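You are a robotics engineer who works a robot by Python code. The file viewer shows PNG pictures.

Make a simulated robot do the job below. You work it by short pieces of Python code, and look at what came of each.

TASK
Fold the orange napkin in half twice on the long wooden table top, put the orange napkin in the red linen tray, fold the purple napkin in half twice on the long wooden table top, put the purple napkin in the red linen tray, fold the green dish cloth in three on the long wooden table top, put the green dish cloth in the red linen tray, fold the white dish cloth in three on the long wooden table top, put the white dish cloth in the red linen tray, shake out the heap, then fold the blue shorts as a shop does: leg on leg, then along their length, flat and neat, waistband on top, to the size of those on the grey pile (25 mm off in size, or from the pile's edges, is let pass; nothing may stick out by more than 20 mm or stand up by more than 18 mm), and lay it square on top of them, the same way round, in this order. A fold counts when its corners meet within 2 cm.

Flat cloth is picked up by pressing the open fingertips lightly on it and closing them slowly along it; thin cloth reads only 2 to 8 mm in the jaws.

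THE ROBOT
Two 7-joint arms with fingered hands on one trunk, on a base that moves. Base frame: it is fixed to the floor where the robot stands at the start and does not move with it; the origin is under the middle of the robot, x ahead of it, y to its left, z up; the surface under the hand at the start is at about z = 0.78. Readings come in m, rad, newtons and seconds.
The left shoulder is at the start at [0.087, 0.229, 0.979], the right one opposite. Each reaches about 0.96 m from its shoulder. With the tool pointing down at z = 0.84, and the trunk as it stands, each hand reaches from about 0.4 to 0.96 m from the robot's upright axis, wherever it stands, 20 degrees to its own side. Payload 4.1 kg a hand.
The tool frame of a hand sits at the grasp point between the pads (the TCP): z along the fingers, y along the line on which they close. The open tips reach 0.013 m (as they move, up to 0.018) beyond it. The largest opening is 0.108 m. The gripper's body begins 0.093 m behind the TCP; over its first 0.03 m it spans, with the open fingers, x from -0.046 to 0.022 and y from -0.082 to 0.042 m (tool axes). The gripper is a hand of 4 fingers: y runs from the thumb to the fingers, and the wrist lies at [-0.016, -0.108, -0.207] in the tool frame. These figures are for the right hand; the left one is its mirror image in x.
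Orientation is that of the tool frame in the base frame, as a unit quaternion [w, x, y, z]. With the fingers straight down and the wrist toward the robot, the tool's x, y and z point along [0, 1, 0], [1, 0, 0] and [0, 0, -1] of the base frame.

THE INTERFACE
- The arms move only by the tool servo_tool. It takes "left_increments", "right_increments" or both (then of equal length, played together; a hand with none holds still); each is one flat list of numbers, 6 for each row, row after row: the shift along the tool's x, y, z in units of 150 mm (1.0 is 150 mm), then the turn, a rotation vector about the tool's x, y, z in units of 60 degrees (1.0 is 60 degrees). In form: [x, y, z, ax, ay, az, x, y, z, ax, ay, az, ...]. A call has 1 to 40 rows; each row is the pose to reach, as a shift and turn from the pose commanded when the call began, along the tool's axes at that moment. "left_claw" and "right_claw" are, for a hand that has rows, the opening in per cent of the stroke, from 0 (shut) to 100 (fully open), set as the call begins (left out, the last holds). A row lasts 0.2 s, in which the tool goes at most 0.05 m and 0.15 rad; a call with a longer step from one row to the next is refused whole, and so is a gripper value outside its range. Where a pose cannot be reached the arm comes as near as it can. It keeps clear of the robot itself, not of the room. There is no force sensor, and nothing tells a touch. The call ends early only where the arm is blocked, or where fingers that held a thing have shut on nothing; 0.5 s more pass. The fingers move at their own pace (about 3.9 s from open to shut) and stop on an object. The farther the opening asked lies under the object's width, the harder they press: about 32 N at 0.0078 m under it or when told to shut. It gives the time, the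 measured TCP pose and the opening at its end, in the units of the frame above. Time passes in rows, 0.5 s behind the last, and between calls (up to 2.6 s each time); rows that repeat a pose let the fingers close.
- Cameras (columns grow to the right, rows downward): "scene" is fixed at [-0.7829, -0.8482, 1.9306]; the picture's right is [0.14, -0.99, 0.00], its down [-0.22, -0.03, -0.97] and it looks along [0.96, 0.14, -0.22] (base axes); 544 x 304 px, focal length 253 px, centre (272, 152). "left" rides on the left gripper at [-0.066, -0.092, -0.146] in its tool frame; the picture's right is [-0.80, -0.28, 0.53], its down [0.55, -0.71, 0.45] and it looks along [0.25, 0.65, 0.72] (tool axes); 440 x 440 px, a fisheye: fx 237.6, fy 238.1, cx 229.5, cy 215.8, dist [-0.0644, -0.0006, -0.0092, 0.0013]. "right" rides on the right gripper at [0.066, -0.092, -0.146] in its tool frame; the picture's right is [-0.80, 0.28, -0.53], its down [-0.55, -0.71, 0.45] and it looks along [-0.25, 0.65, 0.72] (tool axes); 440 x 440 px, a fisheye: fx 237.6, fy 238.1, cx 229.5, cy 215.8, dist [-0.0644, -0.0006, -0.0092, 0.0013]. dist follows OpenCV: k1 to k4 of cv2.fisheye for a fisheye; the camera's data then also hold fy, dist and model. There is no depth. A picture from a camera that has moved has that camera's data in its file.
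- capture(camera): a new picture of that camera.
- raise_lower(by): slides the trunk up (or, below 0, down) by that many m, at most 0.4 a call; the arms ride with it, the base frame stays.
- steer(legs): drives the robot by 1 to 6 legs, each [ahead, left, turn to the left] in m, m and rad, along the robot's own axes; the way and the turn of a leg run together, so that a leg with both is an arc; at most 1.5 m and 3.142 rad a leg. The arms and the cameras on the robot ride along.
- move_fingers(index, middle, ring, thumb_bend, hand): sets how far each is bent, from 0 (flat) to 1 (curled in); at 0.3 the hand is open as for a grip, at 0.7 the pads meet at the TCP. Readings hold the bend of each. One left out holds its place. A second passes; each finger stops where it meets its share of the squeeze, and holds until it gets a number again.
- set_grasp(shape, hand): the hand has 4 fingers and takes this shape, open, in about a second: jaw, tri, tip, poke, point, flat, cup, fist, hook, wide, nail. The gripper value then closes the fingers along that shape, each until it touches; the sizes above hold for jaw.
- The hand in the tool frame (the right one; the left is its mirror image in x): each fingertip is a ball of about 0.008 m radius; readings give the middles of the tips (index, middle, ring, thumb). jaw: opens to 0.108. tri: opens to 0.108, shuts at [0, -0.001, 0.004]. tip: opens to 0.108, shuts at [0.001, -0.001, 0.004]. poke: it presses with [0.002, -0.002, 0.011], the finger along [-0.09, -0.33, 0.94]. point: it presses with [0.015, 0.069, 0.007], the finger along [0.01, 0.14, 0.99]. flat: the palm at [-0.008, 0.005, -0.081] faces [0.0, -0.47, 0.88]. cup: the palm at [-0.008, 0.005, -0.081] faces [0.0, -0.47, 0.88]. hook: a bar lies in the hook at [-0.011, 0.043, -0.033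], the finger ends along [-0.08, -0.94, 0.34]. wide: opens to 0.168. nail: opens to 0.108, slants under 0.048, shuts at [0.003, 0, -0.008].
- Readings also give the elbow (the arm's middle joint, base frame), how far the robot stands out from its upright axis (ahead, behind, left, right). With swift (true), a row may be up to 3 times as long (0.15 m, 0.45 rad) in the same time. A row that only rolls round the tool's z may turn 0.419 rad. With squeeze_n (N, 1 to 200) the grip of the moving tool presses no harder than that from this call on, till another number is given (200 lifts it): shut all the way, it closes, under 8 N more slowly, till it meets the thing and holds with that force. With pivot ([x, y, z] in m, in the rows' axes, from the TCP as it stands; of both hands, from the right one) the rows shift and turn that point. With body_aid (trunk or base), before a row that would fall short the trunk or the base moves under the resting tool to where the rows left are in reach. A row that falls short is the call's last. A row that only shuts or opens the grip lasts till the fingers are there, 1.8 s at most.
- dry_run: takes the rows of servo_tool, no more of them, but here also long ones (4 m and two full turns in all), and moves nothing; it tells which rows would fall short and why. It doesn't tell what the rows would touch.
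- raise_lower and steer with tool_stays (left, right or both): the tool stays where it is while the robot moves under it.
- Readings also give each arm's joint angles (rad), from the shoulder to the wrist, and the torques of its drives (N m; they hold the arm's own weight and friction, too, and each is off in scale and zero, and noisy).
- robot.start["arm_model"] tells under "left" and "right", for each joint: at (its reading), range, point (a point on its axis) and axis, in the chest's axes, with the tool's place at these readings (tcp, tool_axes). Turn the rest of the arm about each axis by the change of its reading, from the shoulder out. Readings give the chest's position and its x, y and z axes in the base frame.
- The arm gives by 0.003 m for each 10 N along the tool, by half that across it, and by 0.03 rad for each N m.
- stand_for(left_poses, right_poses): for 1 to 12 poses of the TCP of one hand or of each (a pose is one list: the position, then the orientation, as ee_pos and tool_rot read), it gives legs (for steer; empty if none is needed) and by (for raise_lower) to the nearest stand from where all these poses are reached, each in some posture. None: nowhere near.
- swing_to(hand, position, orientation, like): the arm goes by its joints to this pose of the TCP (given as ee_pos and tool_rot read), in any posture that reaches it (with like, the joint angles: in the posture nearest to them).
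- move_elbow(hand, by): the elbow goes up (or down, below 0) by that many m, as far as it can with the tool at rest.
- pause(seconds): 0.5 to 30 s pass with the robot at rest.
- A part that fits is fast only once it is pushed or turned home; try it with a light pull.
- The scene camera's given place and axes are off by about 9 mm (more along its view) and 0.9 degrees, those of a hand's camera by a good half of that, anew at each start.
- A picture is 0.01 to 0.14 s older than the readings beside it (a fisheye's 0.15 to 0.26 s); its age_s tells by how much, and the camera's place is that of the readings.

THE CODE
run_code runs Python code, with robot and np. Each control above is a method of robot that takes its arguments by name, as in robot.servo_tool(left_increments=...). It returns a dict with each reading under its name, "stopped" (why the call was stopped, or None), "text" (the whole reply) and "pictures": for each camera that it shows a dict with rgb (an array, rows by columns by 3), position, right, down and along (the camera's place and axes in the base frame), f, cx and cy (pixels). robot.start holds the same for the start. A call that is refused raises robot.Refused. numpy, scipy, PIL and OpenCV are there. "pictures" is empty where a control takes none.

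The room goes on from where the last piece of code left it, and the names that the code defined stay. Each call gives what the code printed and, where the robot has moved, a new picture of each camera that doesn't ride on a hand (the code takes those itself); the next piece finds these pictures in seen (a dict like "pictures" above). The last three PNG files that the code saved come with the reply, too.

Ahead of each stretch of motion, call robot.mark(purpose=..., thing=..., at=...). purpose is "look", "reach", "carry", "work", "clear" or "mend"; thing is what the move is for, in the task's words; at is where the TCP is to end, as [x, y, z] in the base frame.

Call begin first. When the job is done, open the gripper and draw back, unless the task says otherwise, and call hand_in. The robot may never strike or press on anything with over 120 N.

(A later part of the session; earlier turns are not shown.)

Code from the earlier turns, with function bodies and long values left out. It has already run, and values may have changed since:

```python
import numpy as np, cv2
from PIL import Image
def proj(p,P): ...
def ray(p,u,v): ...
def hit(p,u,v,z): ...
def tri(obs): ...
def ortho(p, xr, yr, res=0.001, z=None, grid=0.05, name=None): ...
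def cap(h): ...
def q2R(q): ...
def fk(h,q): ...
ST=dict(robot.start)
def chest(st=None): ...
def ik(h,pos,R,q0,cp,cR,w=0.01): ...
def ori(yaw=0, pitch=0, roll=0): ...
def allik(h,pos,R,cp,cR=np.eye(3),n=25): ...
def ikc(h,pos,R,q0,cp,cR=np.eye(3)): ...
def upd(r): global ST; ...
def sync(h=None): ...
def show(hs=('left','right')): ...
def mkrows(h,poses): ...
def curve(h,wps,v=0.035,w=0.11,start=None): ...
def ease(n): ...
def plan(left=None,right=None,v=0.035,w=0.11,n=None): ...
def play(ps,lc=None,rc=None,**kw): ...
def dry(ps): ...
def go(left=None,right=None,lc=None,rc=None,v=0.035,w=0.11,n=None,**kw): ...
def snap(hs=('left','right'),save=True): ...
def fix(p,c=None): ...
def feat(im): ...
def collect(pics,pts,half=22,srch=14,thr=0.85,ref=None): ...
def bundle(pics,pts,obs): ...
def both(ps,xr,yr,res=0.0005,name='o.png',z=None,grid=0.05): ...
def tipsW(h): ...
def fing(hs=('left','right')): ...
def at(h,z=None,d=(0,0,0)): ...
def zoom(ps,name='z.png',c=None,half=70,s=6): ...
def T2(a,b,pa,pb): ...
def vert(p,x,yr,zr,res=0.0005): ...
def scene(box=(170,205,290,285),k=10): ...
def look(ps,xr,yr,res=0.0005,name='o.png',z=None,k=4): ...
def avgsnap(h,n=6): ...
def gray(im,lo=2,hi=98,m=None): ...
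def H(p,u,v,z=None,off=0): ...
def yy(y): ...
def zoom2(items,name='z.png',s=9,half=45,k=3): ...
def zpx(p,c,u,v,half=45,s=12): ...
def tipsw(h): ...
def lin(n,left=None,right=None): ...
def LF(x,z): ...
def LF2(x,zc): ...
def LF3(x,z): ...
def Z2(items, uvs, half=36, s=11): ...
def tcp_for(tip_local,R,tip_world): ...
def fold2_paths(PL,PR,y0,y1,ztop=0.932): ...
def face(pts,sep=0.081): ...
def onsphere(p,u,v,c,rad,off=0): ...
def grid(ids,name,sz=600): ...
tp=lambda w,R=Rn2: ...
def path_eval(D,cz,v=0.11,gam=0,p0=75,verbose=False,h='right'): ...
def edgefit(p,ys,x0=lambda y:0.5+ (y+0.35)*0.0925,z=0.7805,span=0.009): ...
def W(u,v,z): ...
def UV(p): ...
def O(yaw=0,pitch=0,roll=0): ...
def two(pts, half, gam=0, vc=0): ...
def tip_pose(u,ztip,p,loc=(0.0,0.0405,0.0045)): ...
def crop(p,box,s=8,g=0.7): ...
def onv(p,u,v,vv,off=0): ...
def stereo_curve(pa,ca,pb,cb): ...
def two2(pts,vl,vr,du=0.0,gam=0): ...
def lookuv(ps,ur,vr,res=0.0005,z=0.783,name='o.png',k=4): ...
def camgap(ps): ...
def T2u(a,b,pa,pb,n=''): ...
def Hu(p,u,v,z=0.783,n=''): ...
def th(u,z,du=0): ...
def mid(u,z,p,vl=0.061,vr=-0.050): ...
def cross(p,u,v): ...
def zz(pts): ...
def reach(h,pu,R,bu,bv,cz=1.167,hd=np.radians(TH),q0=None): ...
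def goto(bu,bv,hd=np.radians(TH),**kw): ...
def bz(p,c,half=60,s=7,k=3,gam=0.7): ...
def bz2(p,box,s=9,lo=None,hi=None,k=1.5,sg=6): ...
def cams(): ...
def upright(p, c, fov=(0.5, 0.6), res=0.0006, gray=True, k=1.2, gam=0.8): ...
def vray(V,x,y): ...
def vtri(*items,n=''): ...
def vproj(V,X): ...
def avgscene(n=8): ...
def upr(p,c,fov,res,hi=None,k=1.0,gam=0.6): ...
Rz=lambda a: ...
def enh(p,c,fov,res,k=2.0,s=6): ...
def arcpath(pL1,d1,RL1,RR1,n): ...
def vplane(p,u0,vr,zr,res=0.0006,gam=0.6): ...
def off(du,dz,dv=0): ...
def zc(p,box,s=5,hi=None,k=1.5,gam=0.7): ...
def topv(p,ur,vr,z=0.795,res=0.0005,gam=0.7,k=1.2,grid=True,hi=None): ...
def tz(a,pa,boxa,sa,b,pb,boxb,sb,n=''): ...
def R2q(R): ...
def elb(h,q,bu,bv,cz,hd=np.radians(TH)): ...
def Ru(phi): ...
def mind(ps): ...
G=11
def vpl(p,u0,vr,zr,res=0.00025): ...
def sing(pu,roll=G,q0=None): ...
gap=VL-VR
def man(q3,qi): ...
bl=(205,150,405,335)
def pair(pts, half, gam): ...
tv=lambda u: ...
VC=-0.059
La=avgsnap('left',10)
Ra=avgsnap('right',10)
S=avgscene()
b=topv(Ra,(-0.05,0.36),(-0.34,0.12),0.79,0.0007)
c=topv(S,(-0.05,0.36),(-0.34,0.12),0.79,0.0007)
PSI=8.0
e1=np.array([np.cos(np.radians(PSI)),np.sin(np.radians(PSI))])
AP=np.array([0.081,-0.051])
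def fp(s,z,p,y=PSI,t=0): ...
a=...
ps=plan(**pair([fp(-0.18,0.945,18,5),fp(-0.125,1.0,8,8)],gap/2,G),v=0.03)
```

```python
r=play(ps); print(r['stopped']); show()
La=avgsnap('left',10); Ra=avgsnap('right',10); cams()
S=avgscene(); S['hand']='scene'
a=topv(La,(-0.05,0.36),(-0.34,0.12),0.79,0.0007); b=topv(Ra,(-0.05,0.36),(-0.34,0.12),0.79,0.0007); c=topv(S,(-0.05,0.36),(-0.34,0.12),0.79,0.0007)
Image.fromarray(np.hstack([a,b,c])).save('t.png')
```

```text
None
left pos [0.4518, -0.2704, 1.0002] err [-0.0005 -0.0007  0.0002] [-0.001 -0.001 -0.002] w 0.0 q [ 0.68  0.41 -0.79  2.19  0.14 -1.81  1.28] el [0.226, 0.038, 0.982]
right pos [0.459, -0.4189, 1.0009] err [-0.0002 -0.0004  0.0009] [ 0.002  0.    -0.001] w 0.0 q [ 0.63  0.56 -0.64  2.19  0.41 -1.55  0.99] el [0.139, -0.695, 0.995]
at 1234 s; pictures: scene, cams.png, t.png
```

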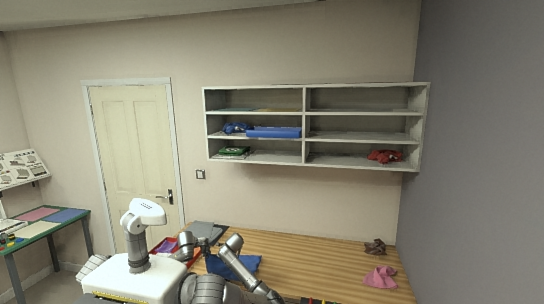

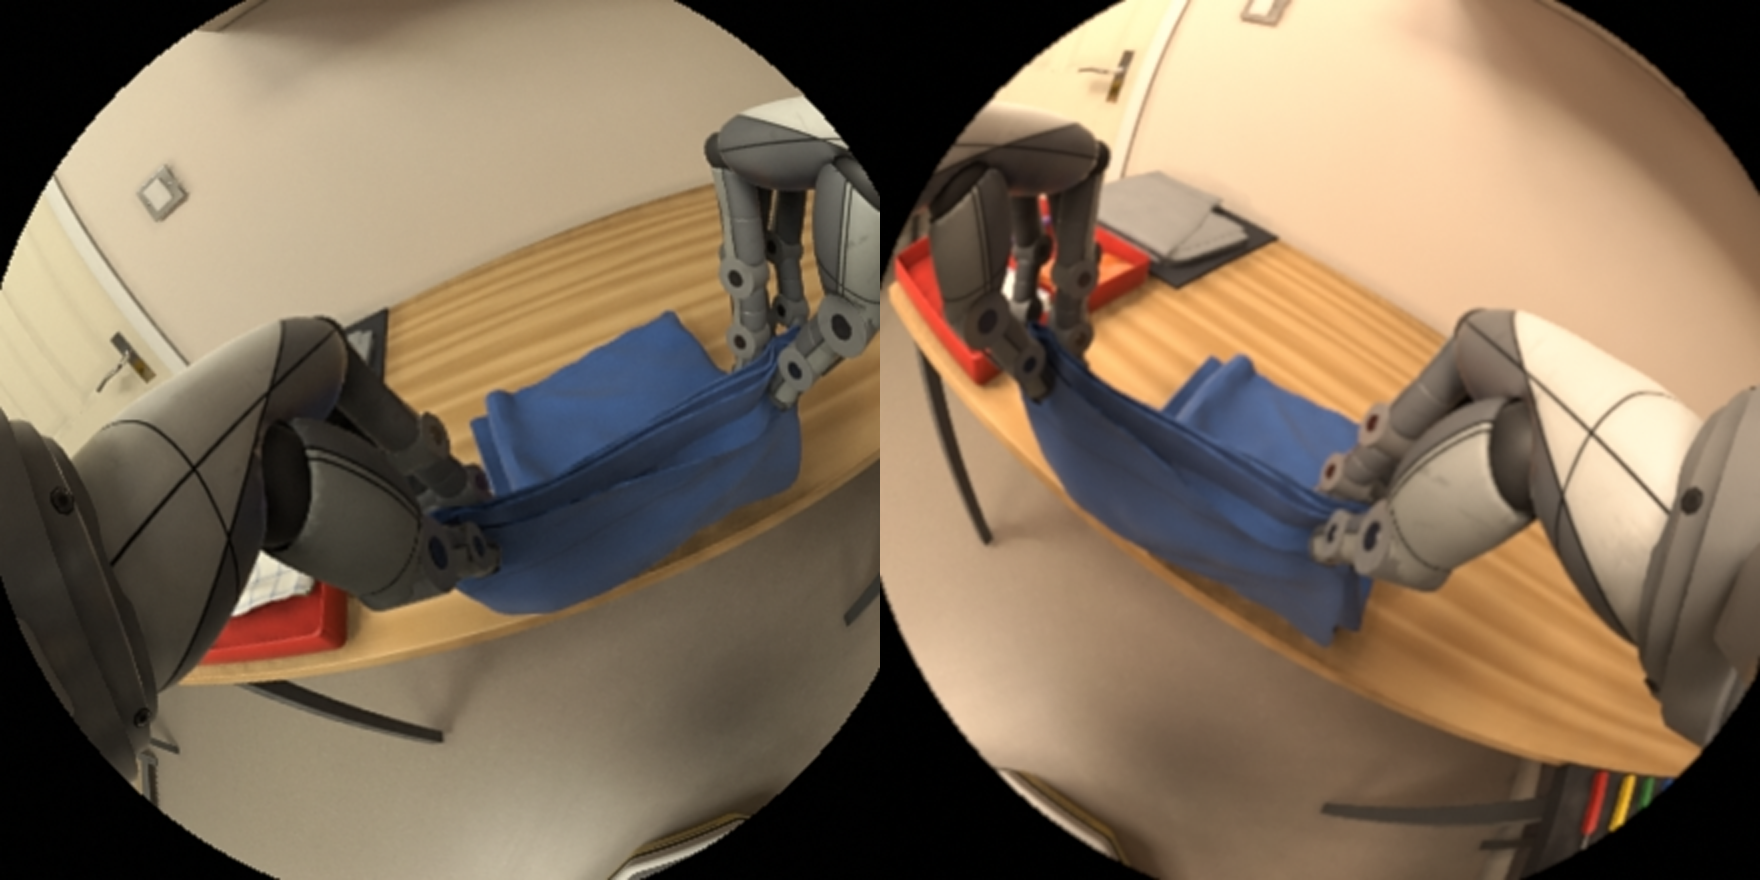

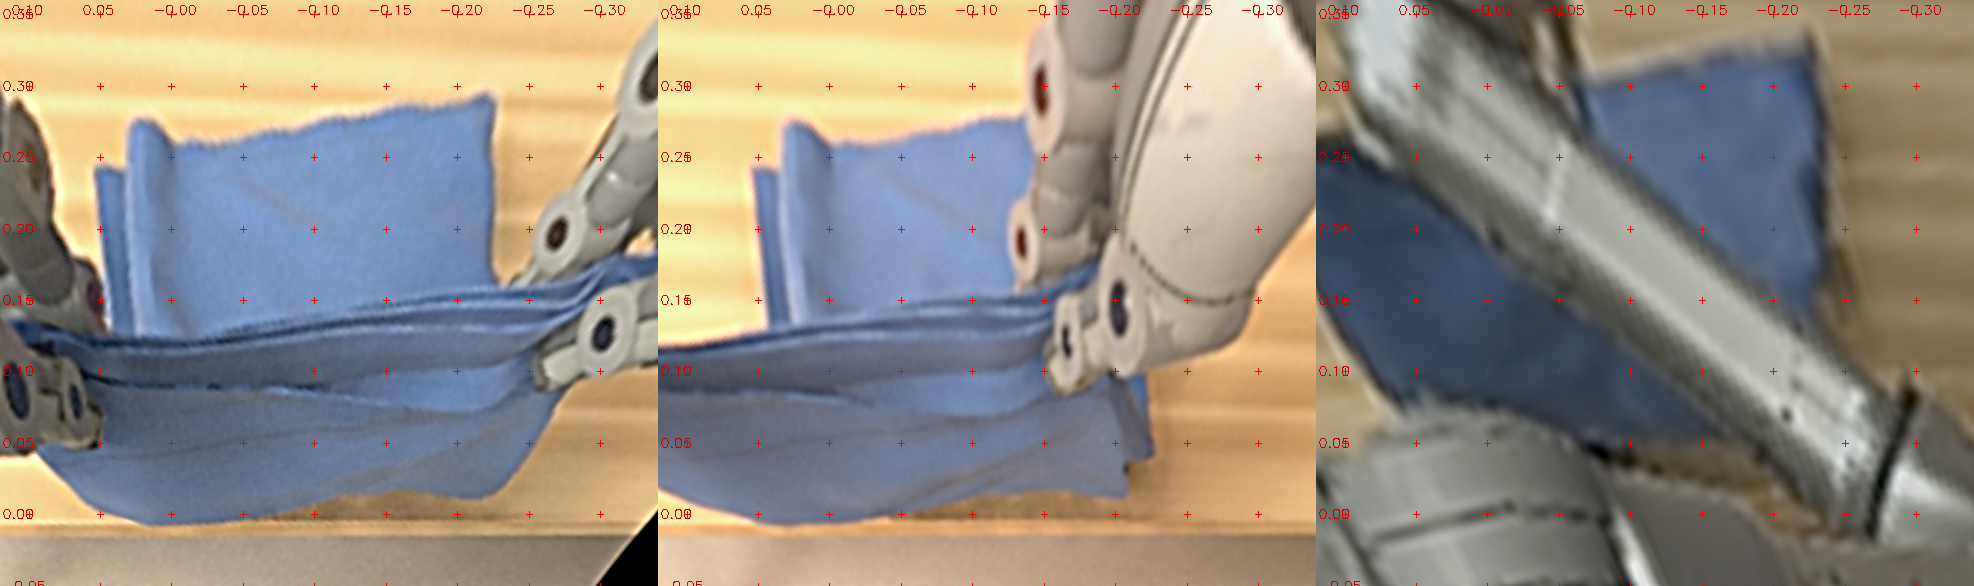

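```python
r=goto(-0.422,-0.050+0.032); show()
ps=plan(**pair([fp(0.165,0.945,-12),fp(0.21,0.88,-24),fp(0.234,0.835,-28)],gap/2,G),v=0.025)
print(len(ps['left']),camgap(ps)); d=dry(ps)
La=avgsnap('left',6); Ra=avgsnap('right',6); cams()
a=topv(La,(-0.05,0.40),(-0.34,0.12),0.79,0.0007); b=topv(Ra,(-0.05,0.40),(-0.34,0.12),0.79,0.0007)
Image.fromarray(np.hstack([a,b])).save('t.png')
```

```text
None [-0.42  -0.015  0.   ] -0.092 [array([0.175, 0.038, 1.001]), array([ 0.196, -0.109,  1.001])]
left pos [0.6821, -0.258, 1.0008] err [0. 0. 0.] [0. 0. 0.] w 0.0 q [ 0.68  0.4  -0.79  2.19  0.14 -1.81  1.28] el [0.4569, 0.05, 0.983]
right pos [0.6895, -0.4065, 1.0007] err [0. 0. 0.] [0. 0. 0.] w 0.0 q [ 0.63  0.56 -0.64  2.19  0.41 -1.55  1.  ] el [0.37, -0.683, 0.995]
11 0.07465533292093339
every row is in reach
left fingertips at the last pose, as now bent (base frame): [[0.815, -0.264, 0.83], [0.813, -0.246, 0.825], [0.807, -0.226, 0.829], [0.801, -0.256, 0.836]]
right fingertips at the last pose, as now bent (base frame): [[0.82, -0.392, 0.831], [0.819, -0.41, 0.826], [0.818, -0.429, 0.828], [0.806, -0.402, 0.837]]
at 1237 s; pictures: scene, cams.png, t.png
```

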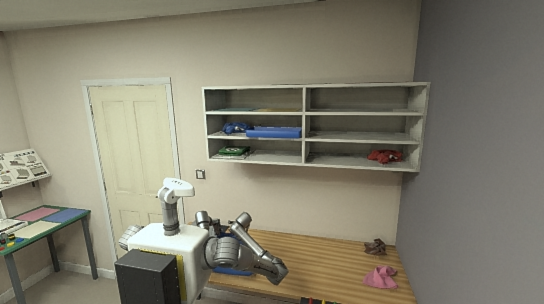

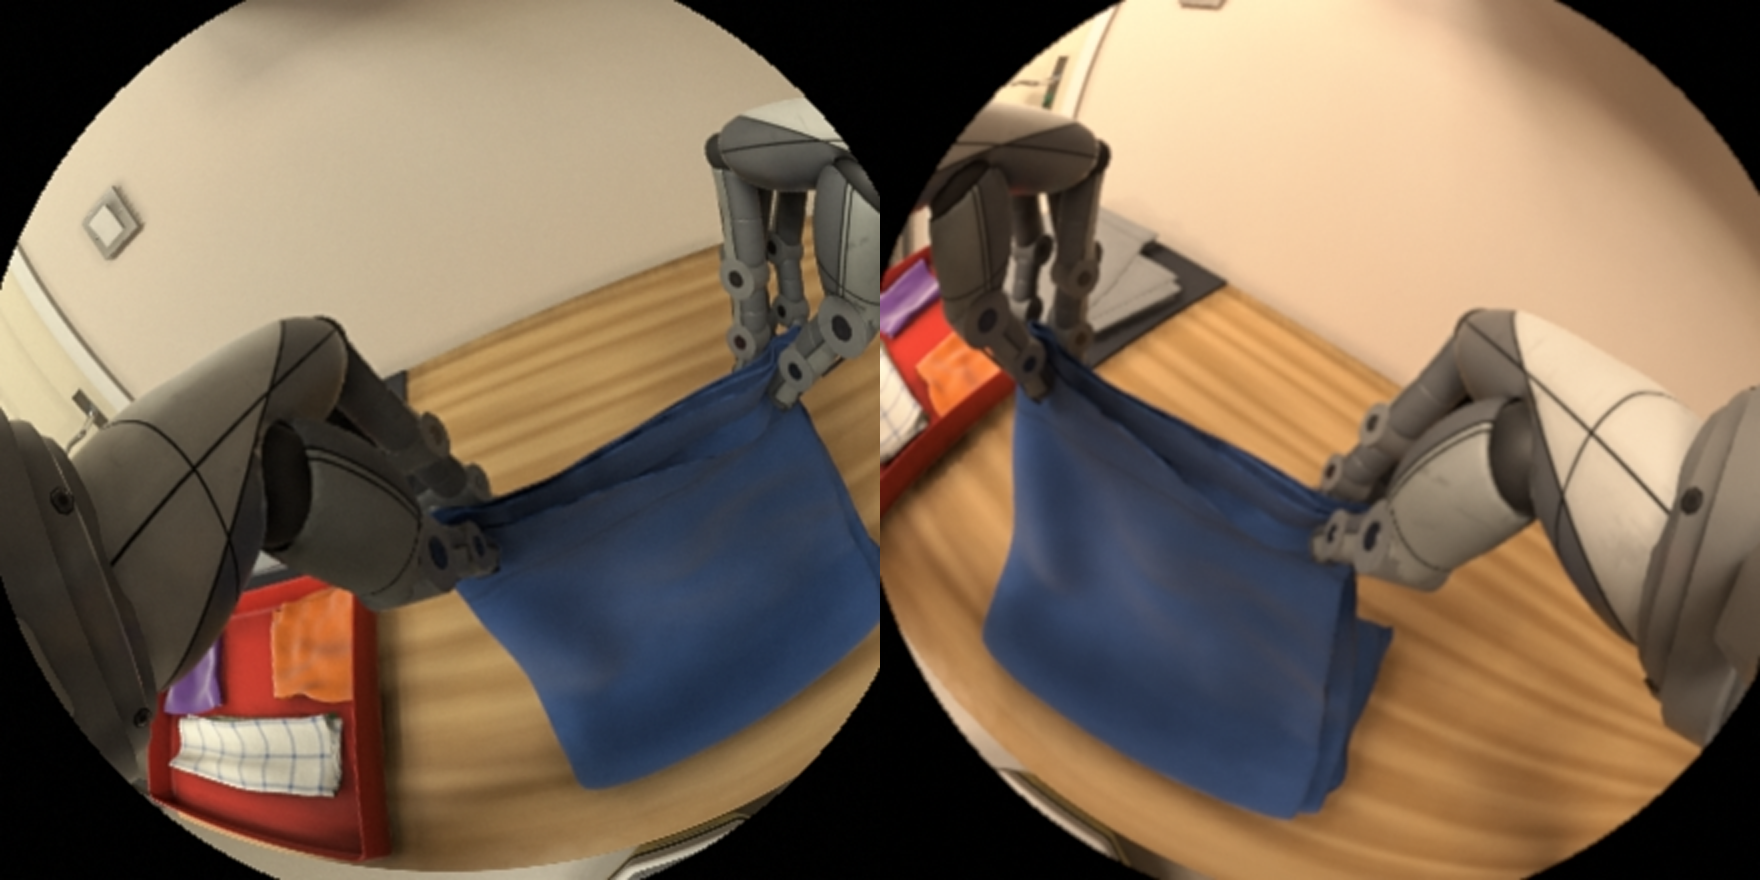

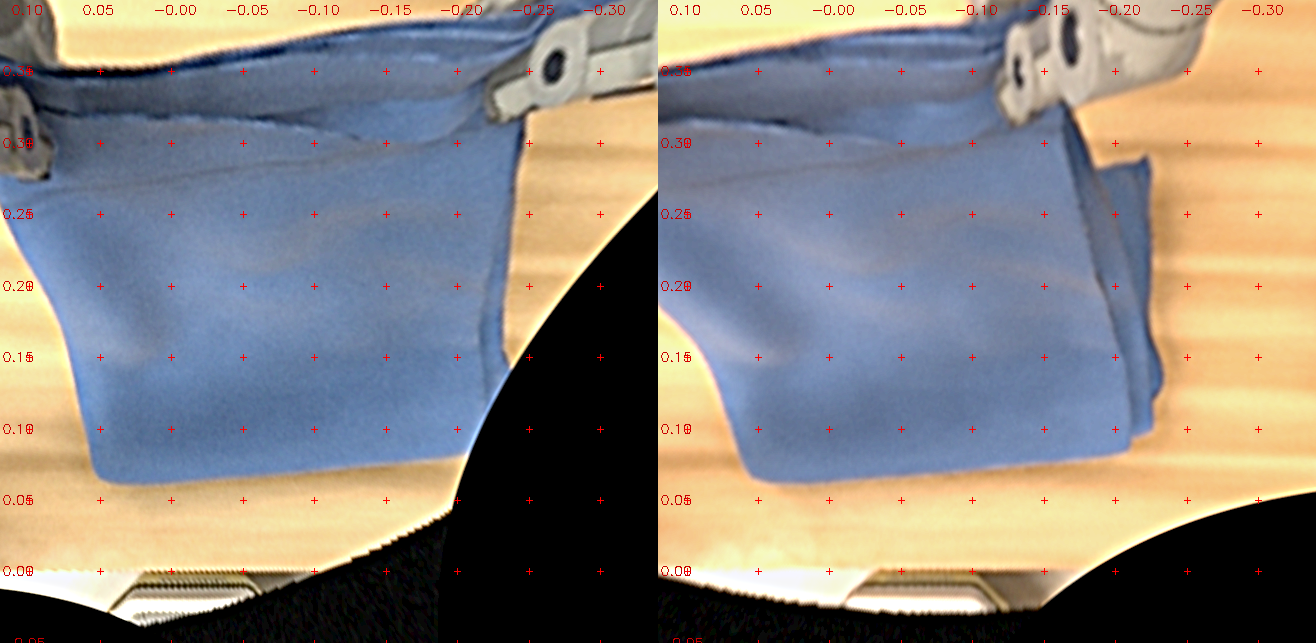

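```python
r=play(ps); print(r['stopped']); show()
La=avgsnap('left',8); Ra=avgsnap('right',8); cams()
a=topv(La,(0.0,0.40),(-0.30,0.12),0.795,0.0005); b=topv(Ra,(0.0,0.40),(-0.30,0.12),0.795,0.0005)
Image.fromarray(np.hstack([a,b])).save('t.png')
```

```text
None
left pos [0.8114, -0.2531, 0.8343] err [ 0.0005 -0.0001 -0.0007] [-0.002  0.003  0.002] w 0.0 q [ 0.89  0.26 -0.62  1.16  0.7  -1.51  0.94] el [0.508, -0.025, 1.031]
right pos [0.8186, -0.4016, 0.8343] err [ 0.0008  0.0003 -0.0007] [ 0.003 -0.002 -0.002] w 0.0 q [ 1.01  0.27 -0.71  0.96  0.89 -1.41  0.6 ] el [0.484, -0.554, 1.07]
at 1241 s; pictures: scene, cams.png, t.png
```

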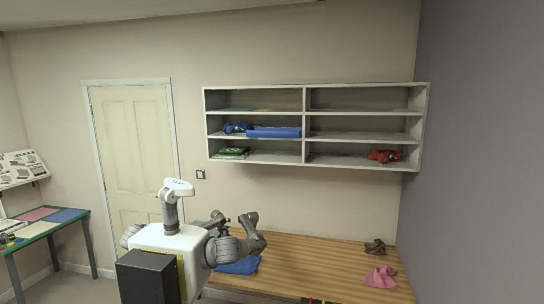

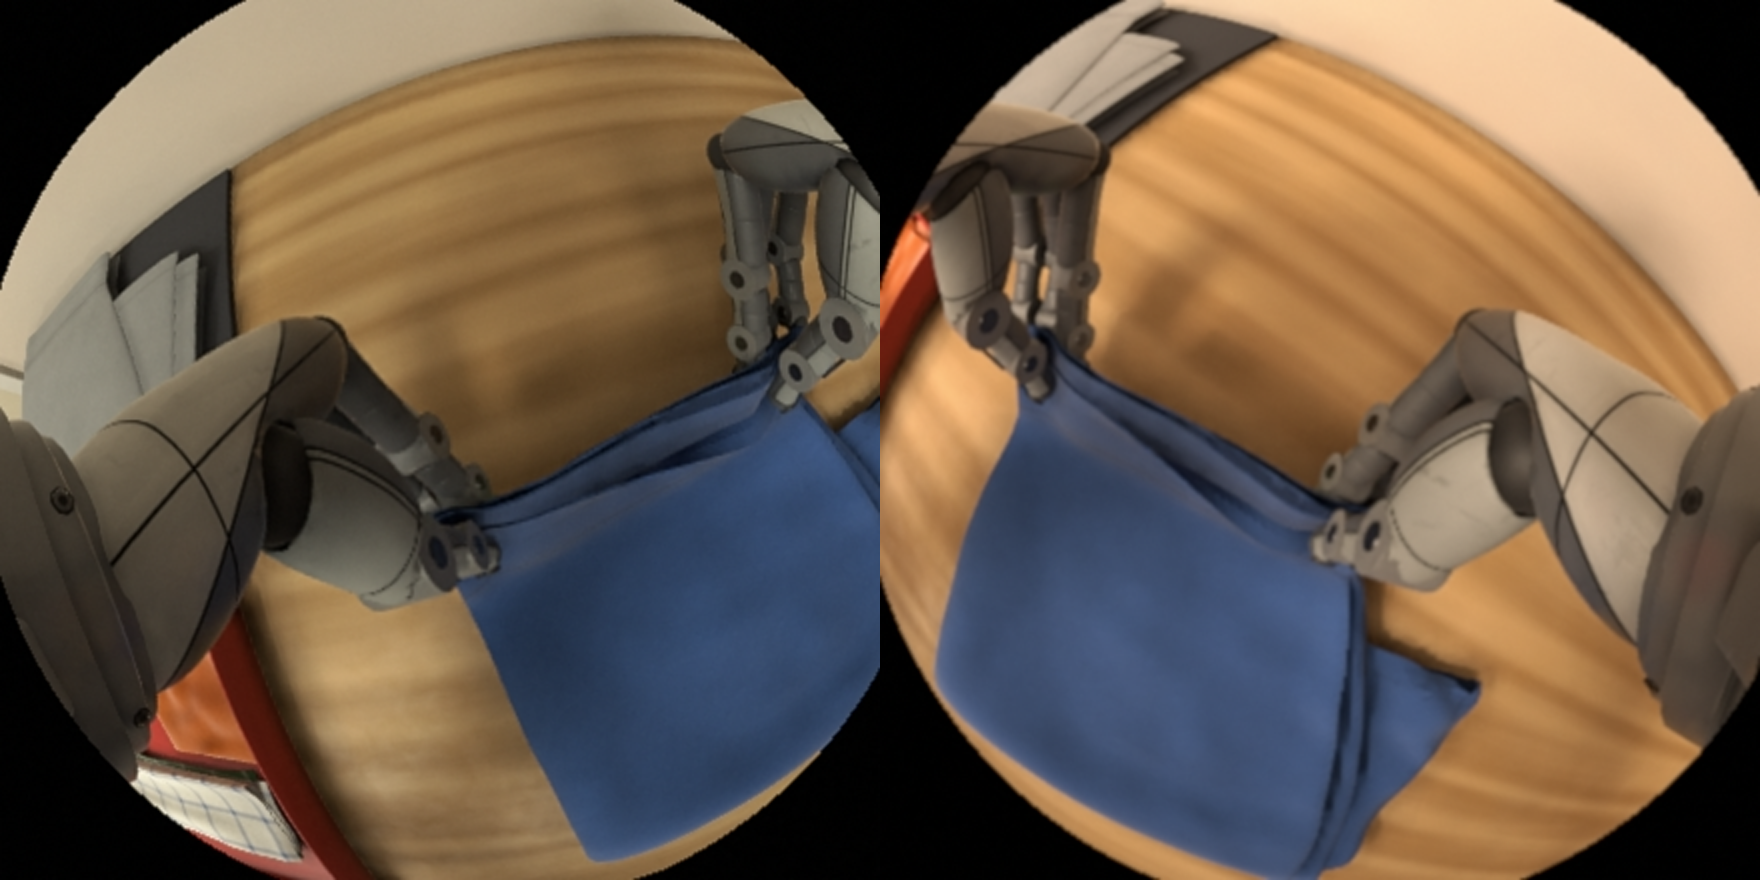

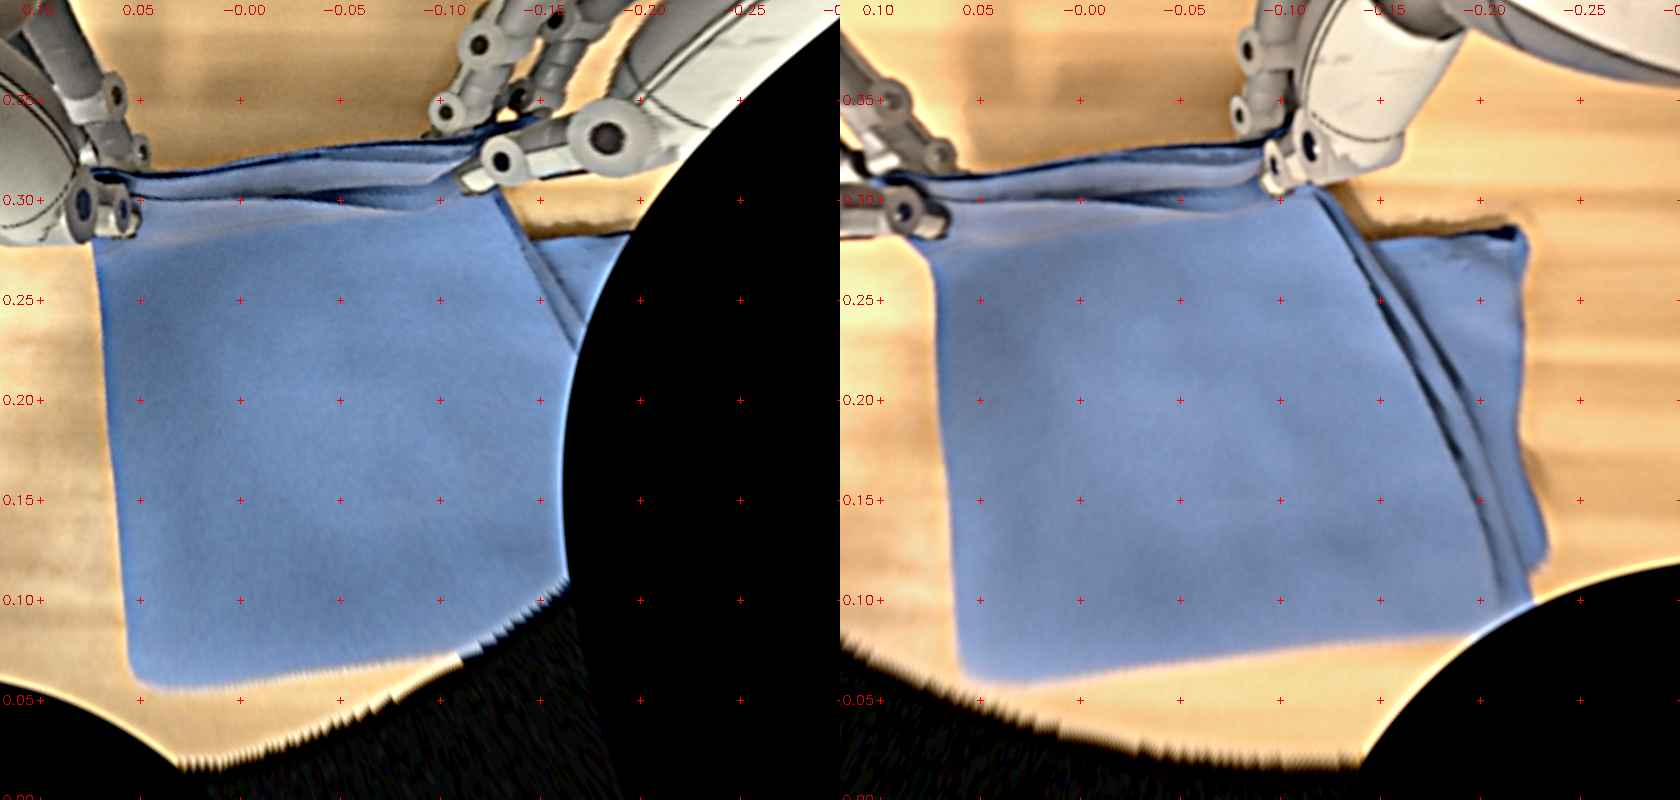

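```python
robot.mark(purpose='clear',thing='blue shorts',at=[float(x) for x in W(0.33,-0.015,0.90)])
P=pair([fp(0.246,0.828,-27)],gap/2,G); ps=lin(5,left=P['left'][0],right=P['right'][0])
r=play(ps,25,25); print(r['stopped'],ST['left_grip_width'],ST['right_grip_width'])
ps=plan(**pair([fp(0.272,0.821,-20),fp(0.295,0.823,-11),fp(0.295,0.86,-5),fp(0.25,0.91,-10)],gap/2,G),v=0.02)
d=dry(ps)
if not r['stopped'] and 'every row is in reach' in d['text']:
    r=play(ps); print(r['stopped']); show()
La=avgsnap('left',8); Ra=avgsnap('right',8); cams()
a=topv(La,(0.0,0.40),(-0.30,0.12),0.795,0.0005); b=topv(Ra,(0.0,0.40),(-0.30,0.12),0.795,0.0005)
Image.fromarray(np.hstack([a,b])).save('t.png')
```

```text
None 0.0282 0.0279
every row is in reach
left fingertips at the last pose, as now bent (base frame): [[0.848, -0.26, 0.904], [0.846, -0.243, 0.901], [0.847, -0.224, 0.901], [0.805, -0.253, 0.911]]
right fingertips at the last pose, as now bent (base frame): [[0.854, -0.392, 0.904], [0.854, -0.409, 0.9], [0.856, -0.428, 0.9], [0.812, -0.403, 0.91]]
None
left pos [0.8272, -0.2525, 0.91] err [ 0.0003 -0.0002  0.    ] [-0.003 -0.002  0.003] w 0.0282 q [ 0.84  0.33 -0.64  1.49  0.49 -1.5   1.05] el [0.499, 0.009, 1.022]
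right pos [0.8342, -0.4012, 0.9096] err [ 0.0004 -0.0001 -0.0004] [-0.005 -0.004 -0.004] w 0.0279 q [ 0.92  0.4  -0.69  1.38  0.71 -1.35  0.77] el [0.46, -0.6079, 1.053]
at 1245 s; pictures: scene, cams.png, t.png
```

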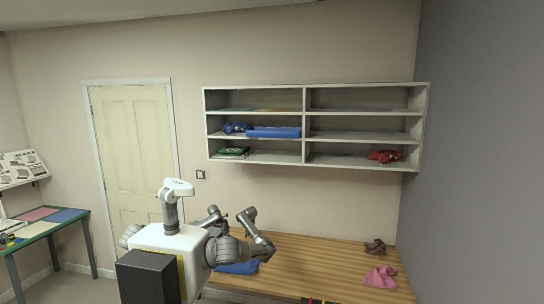

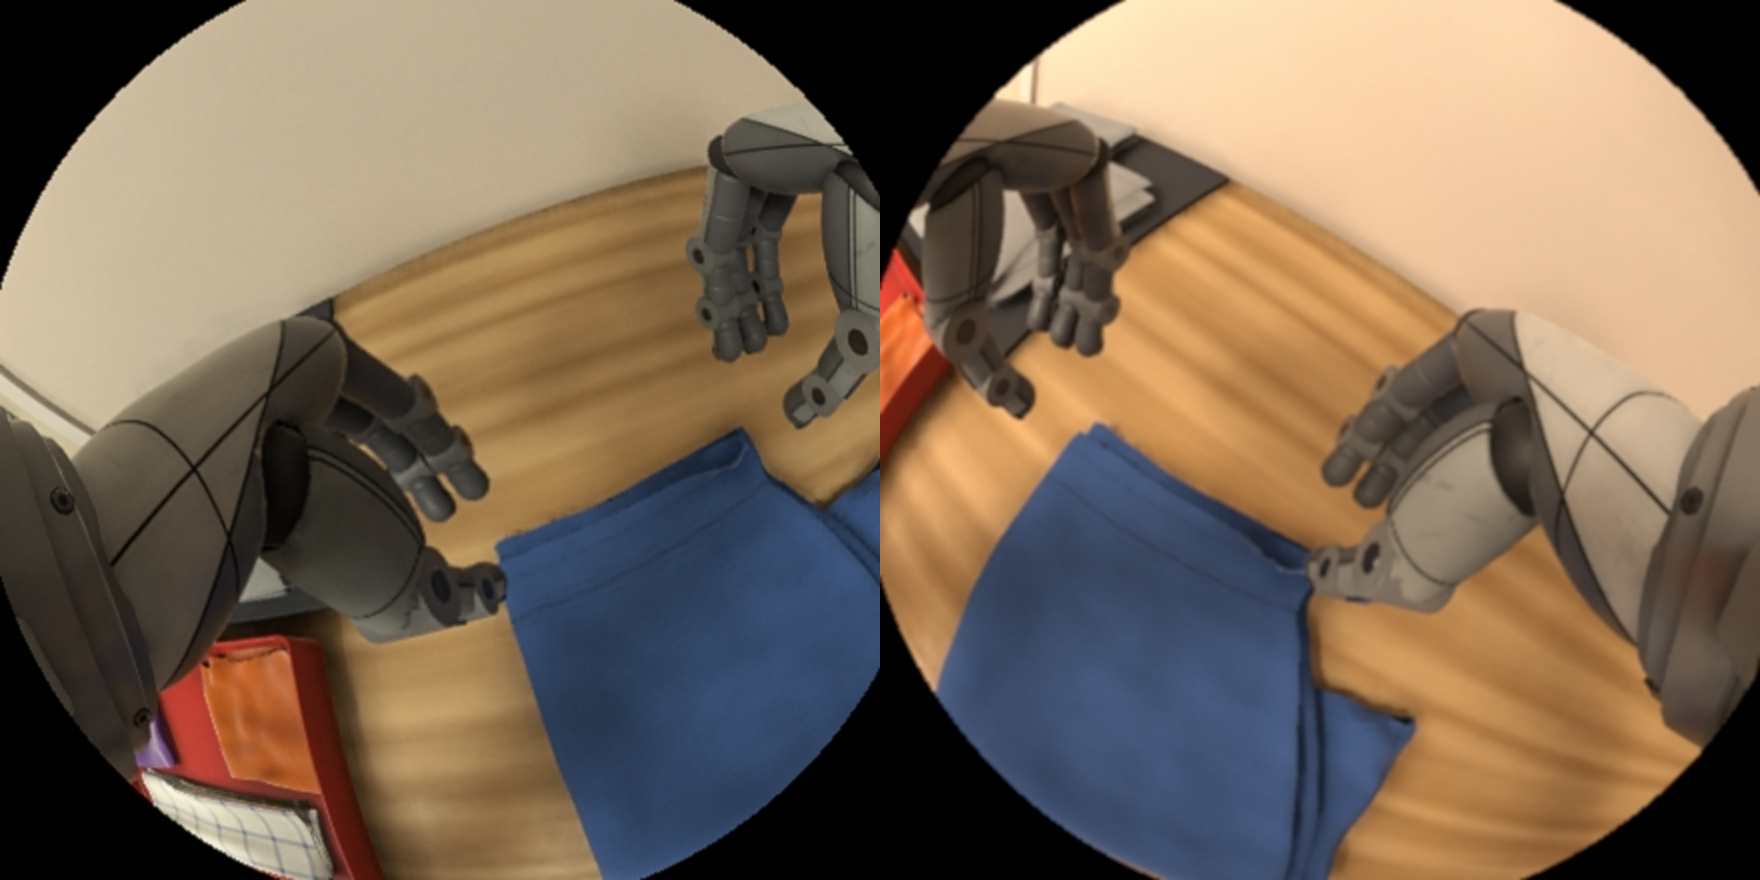

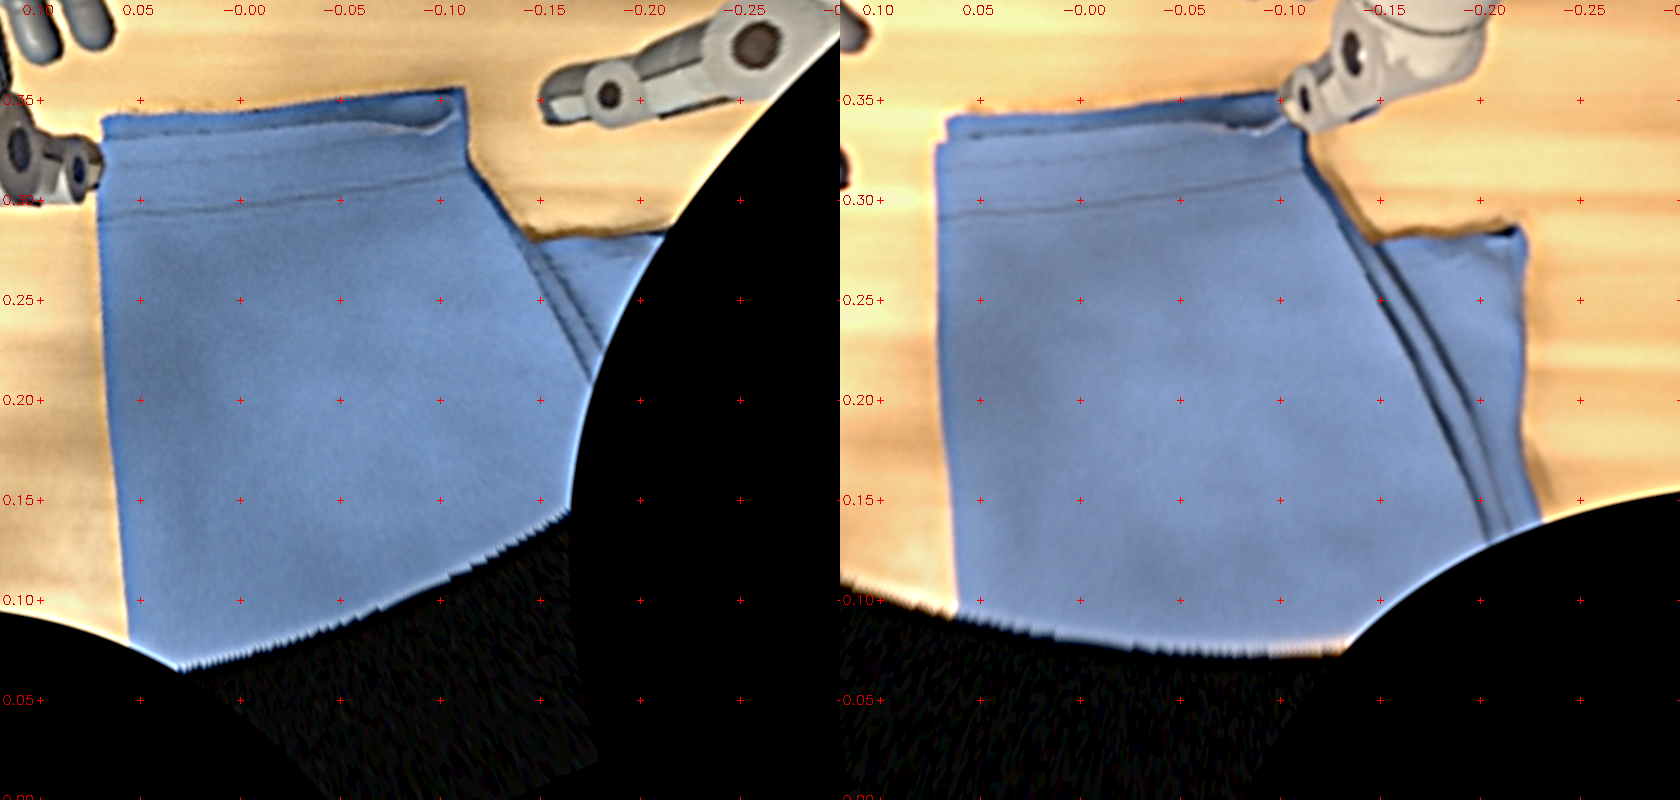

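```python
robot.mark(purpose='reach',thing='blue shorts (folded)',at=[float(x) for x in W(0.1475,-0.0635,0.796)])
r=goto(-0.535,-0.055)
ps=plan(**pair([(0.1475,-0.0635,0.85,0.8,5,0)],0.084,7),v=0.03)
print(len(ps['left']),camgap(ps)); d=dry(ps)
if 'every row is in reach' in d['text']:
    r=play(ps,35,35); print(r['stopped']); show()
La=avgsnap('left',8); Ra=avgsnap('right',8); cams()
a=topv(La,(0.0,0.40),(-0.30,0.12),0.795,0.0005); b=topv(Ra,(0.0,0.40),(-0.30,0.12),0.795,0.0005)
Image.fromarray(np.hstack([a,b])).save('t.png')
```

```text
None [-0.537 -0.055  0.   ] -0.09 [array([0.204, 0.018, 0.909]), array([ 0.225, -0.129,  0.909])]
5 0.07256975625764854
every row is in reach
left fingertips at the last pose, as now bent (base frame): [[0.666, -0.281, 0.848], [0.666, -0.264, 0.846], [0.668, -0.245, 0.848], [0.623, -0.272, 0.847]]
right fingertips at the last pose, as now bent (base frame): [[0.666, -0.433, 0.848], [0.666, -0.451, 0.845], [0.666, -0.469, 0.846], [0.623, -0.442, 0.847]]
None
left pos [0.6456, -0.2734, 0.8505] err [-0.0005 -0.0004  0.0005] [ 0.001  0.002 -0.002] w 0.0374 q [ 0.62  0.37 -0.78  1.72  0.19 -1.41  1.1 ] el [0.316, 0.015, 0.962]
right pos [0.644, -0.4408, 0.8511] err [-0.0012  0.0002  0.0011] [-0.    -0.002 -0.004] w 0.0364 q [ 0.63  0.45 -0.76  1.71  0.33 -1.28  0.93] el [0.259, -0.673, 0.976]
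at 1249 s; pictures: scene, cams.png, t.png
```

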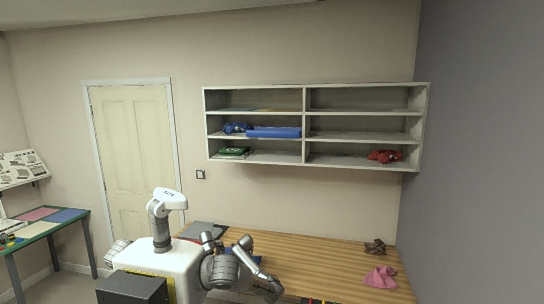

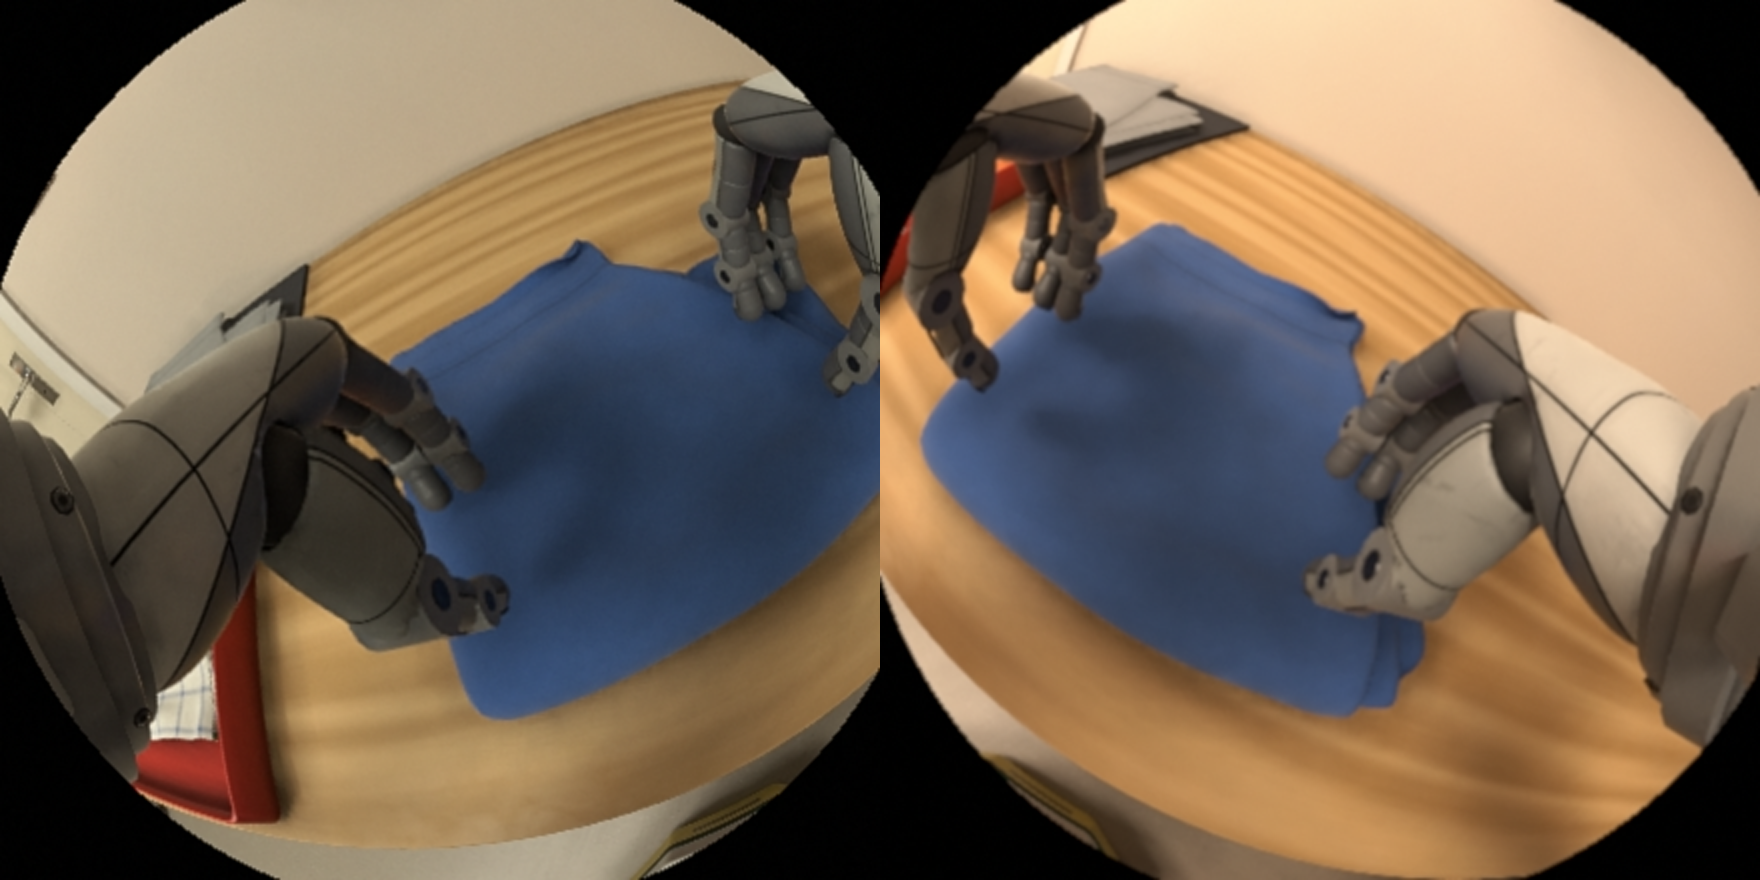

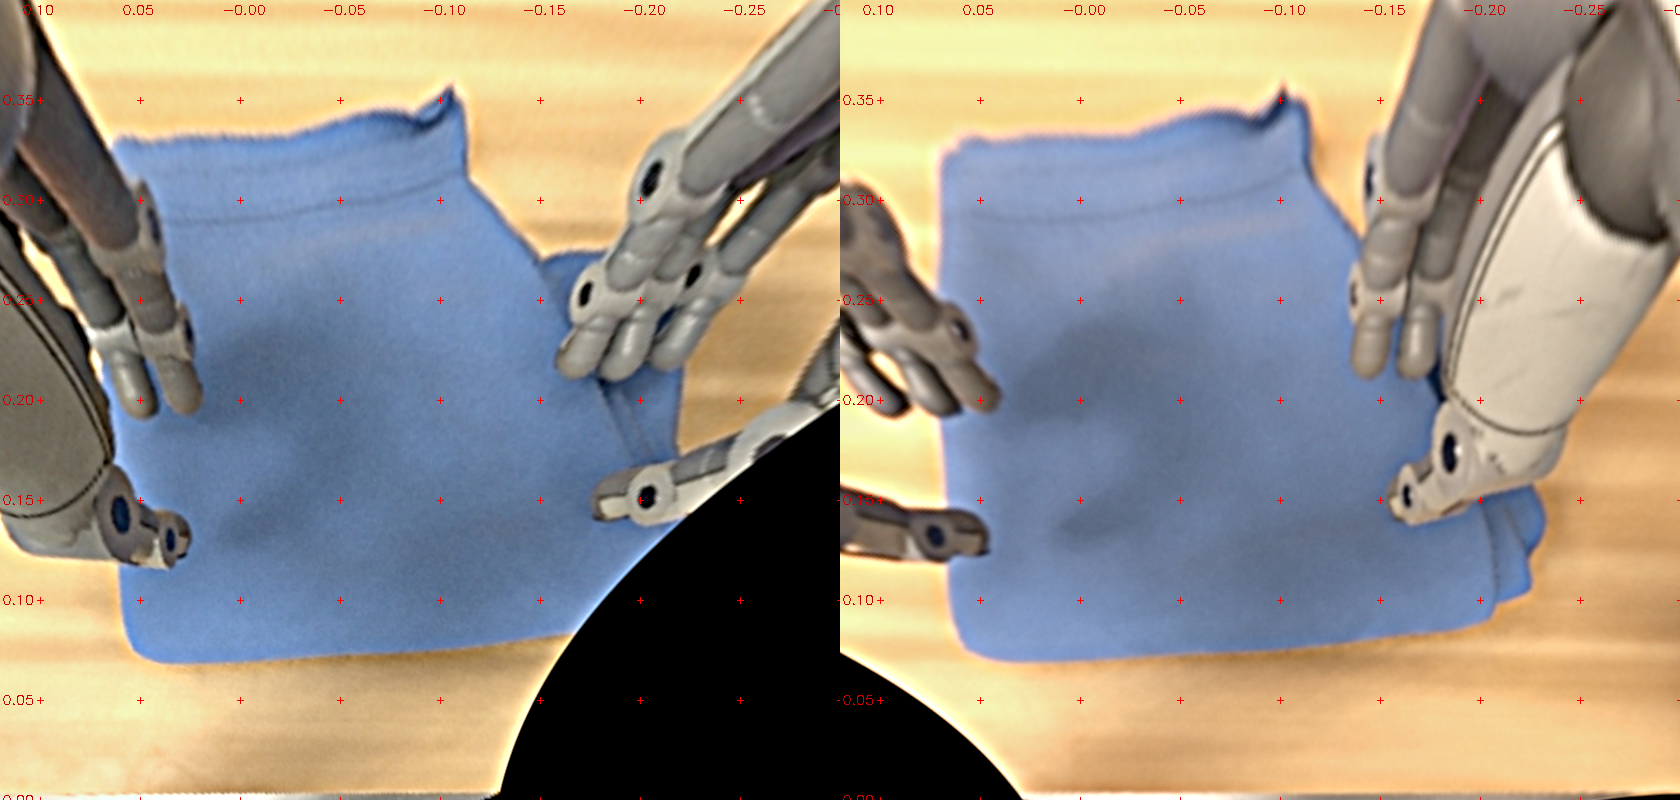

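```python
robot.mark(purpose='carry',thing='blue shorts (slide the fold over the table edge for the grip)',at=[float(x) for x in W(0.04,-0.06,0.796)])
ps=plan(**pair([(0.1475,-0.0635,0.7965,0.8,5,0)],0.084,7),v=0.012)
r=play(ps); print(r['stopped']); show(); fing()
La=avgsnap('left',6); Ra=avgsnap('right',6); cams()
a=topv(La,(0.0,0.40),(-0.30,0.12),0.795,0.0005); b=topv(Ra,(0.0,0.40),(-0.30,0.12),0.795,0.0005)
Image.fromarray(np.hstack([a,b])).save('t.png')
```

```text
None
left pos [0.6454, -0.2732, 0.8012] err [-0.0007 -0.0002  0.0047] [-0.001 -0.002 -0.003] w 0.0381 q [ 0.58  0.35 -0.82  1.61  0.14 -1.28  1.12] el [0.303, 0.013, 0.95]
right pos [0.6442, -0.4408, 0.801] err [-0.001   0.0002  0.0045] [-0.    -0.003 -0.002] w 0.0371 q [ 0.59  0.42 -0.79  1.6   0.28 -1.17  0.92] el [0.246, -0.663, 0.961]
left w 0.0381 bend [0.56, 0.56, 0.56, 0.56] tips [[-0.0081, 0.0258, 0.0037], [0.0087, 0.0259, 0.0038], [0.0275, 0.0273, 0.0004], [0.0018, -0.0253, 0.0029]] tq [15.99, 2.34, 4.88, 5.26, -0.53, -0.3, 0.01]
right w 0.0371 bend [0.57, 0.56, 0.56, 0.56] tips [[0.0081, 0.0261, 0.0036], [-0.0104, 0.0259, 0.0035], [-0.0277, 0.0268, 0.001], [-0.0018, -0.0269, 0.0025]] tq [18.29, 2.96, 5.33, 8.71, -0.96, -0.33, -0.25]
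at 1251 s; pictures: scene, cams.png, t.png
```

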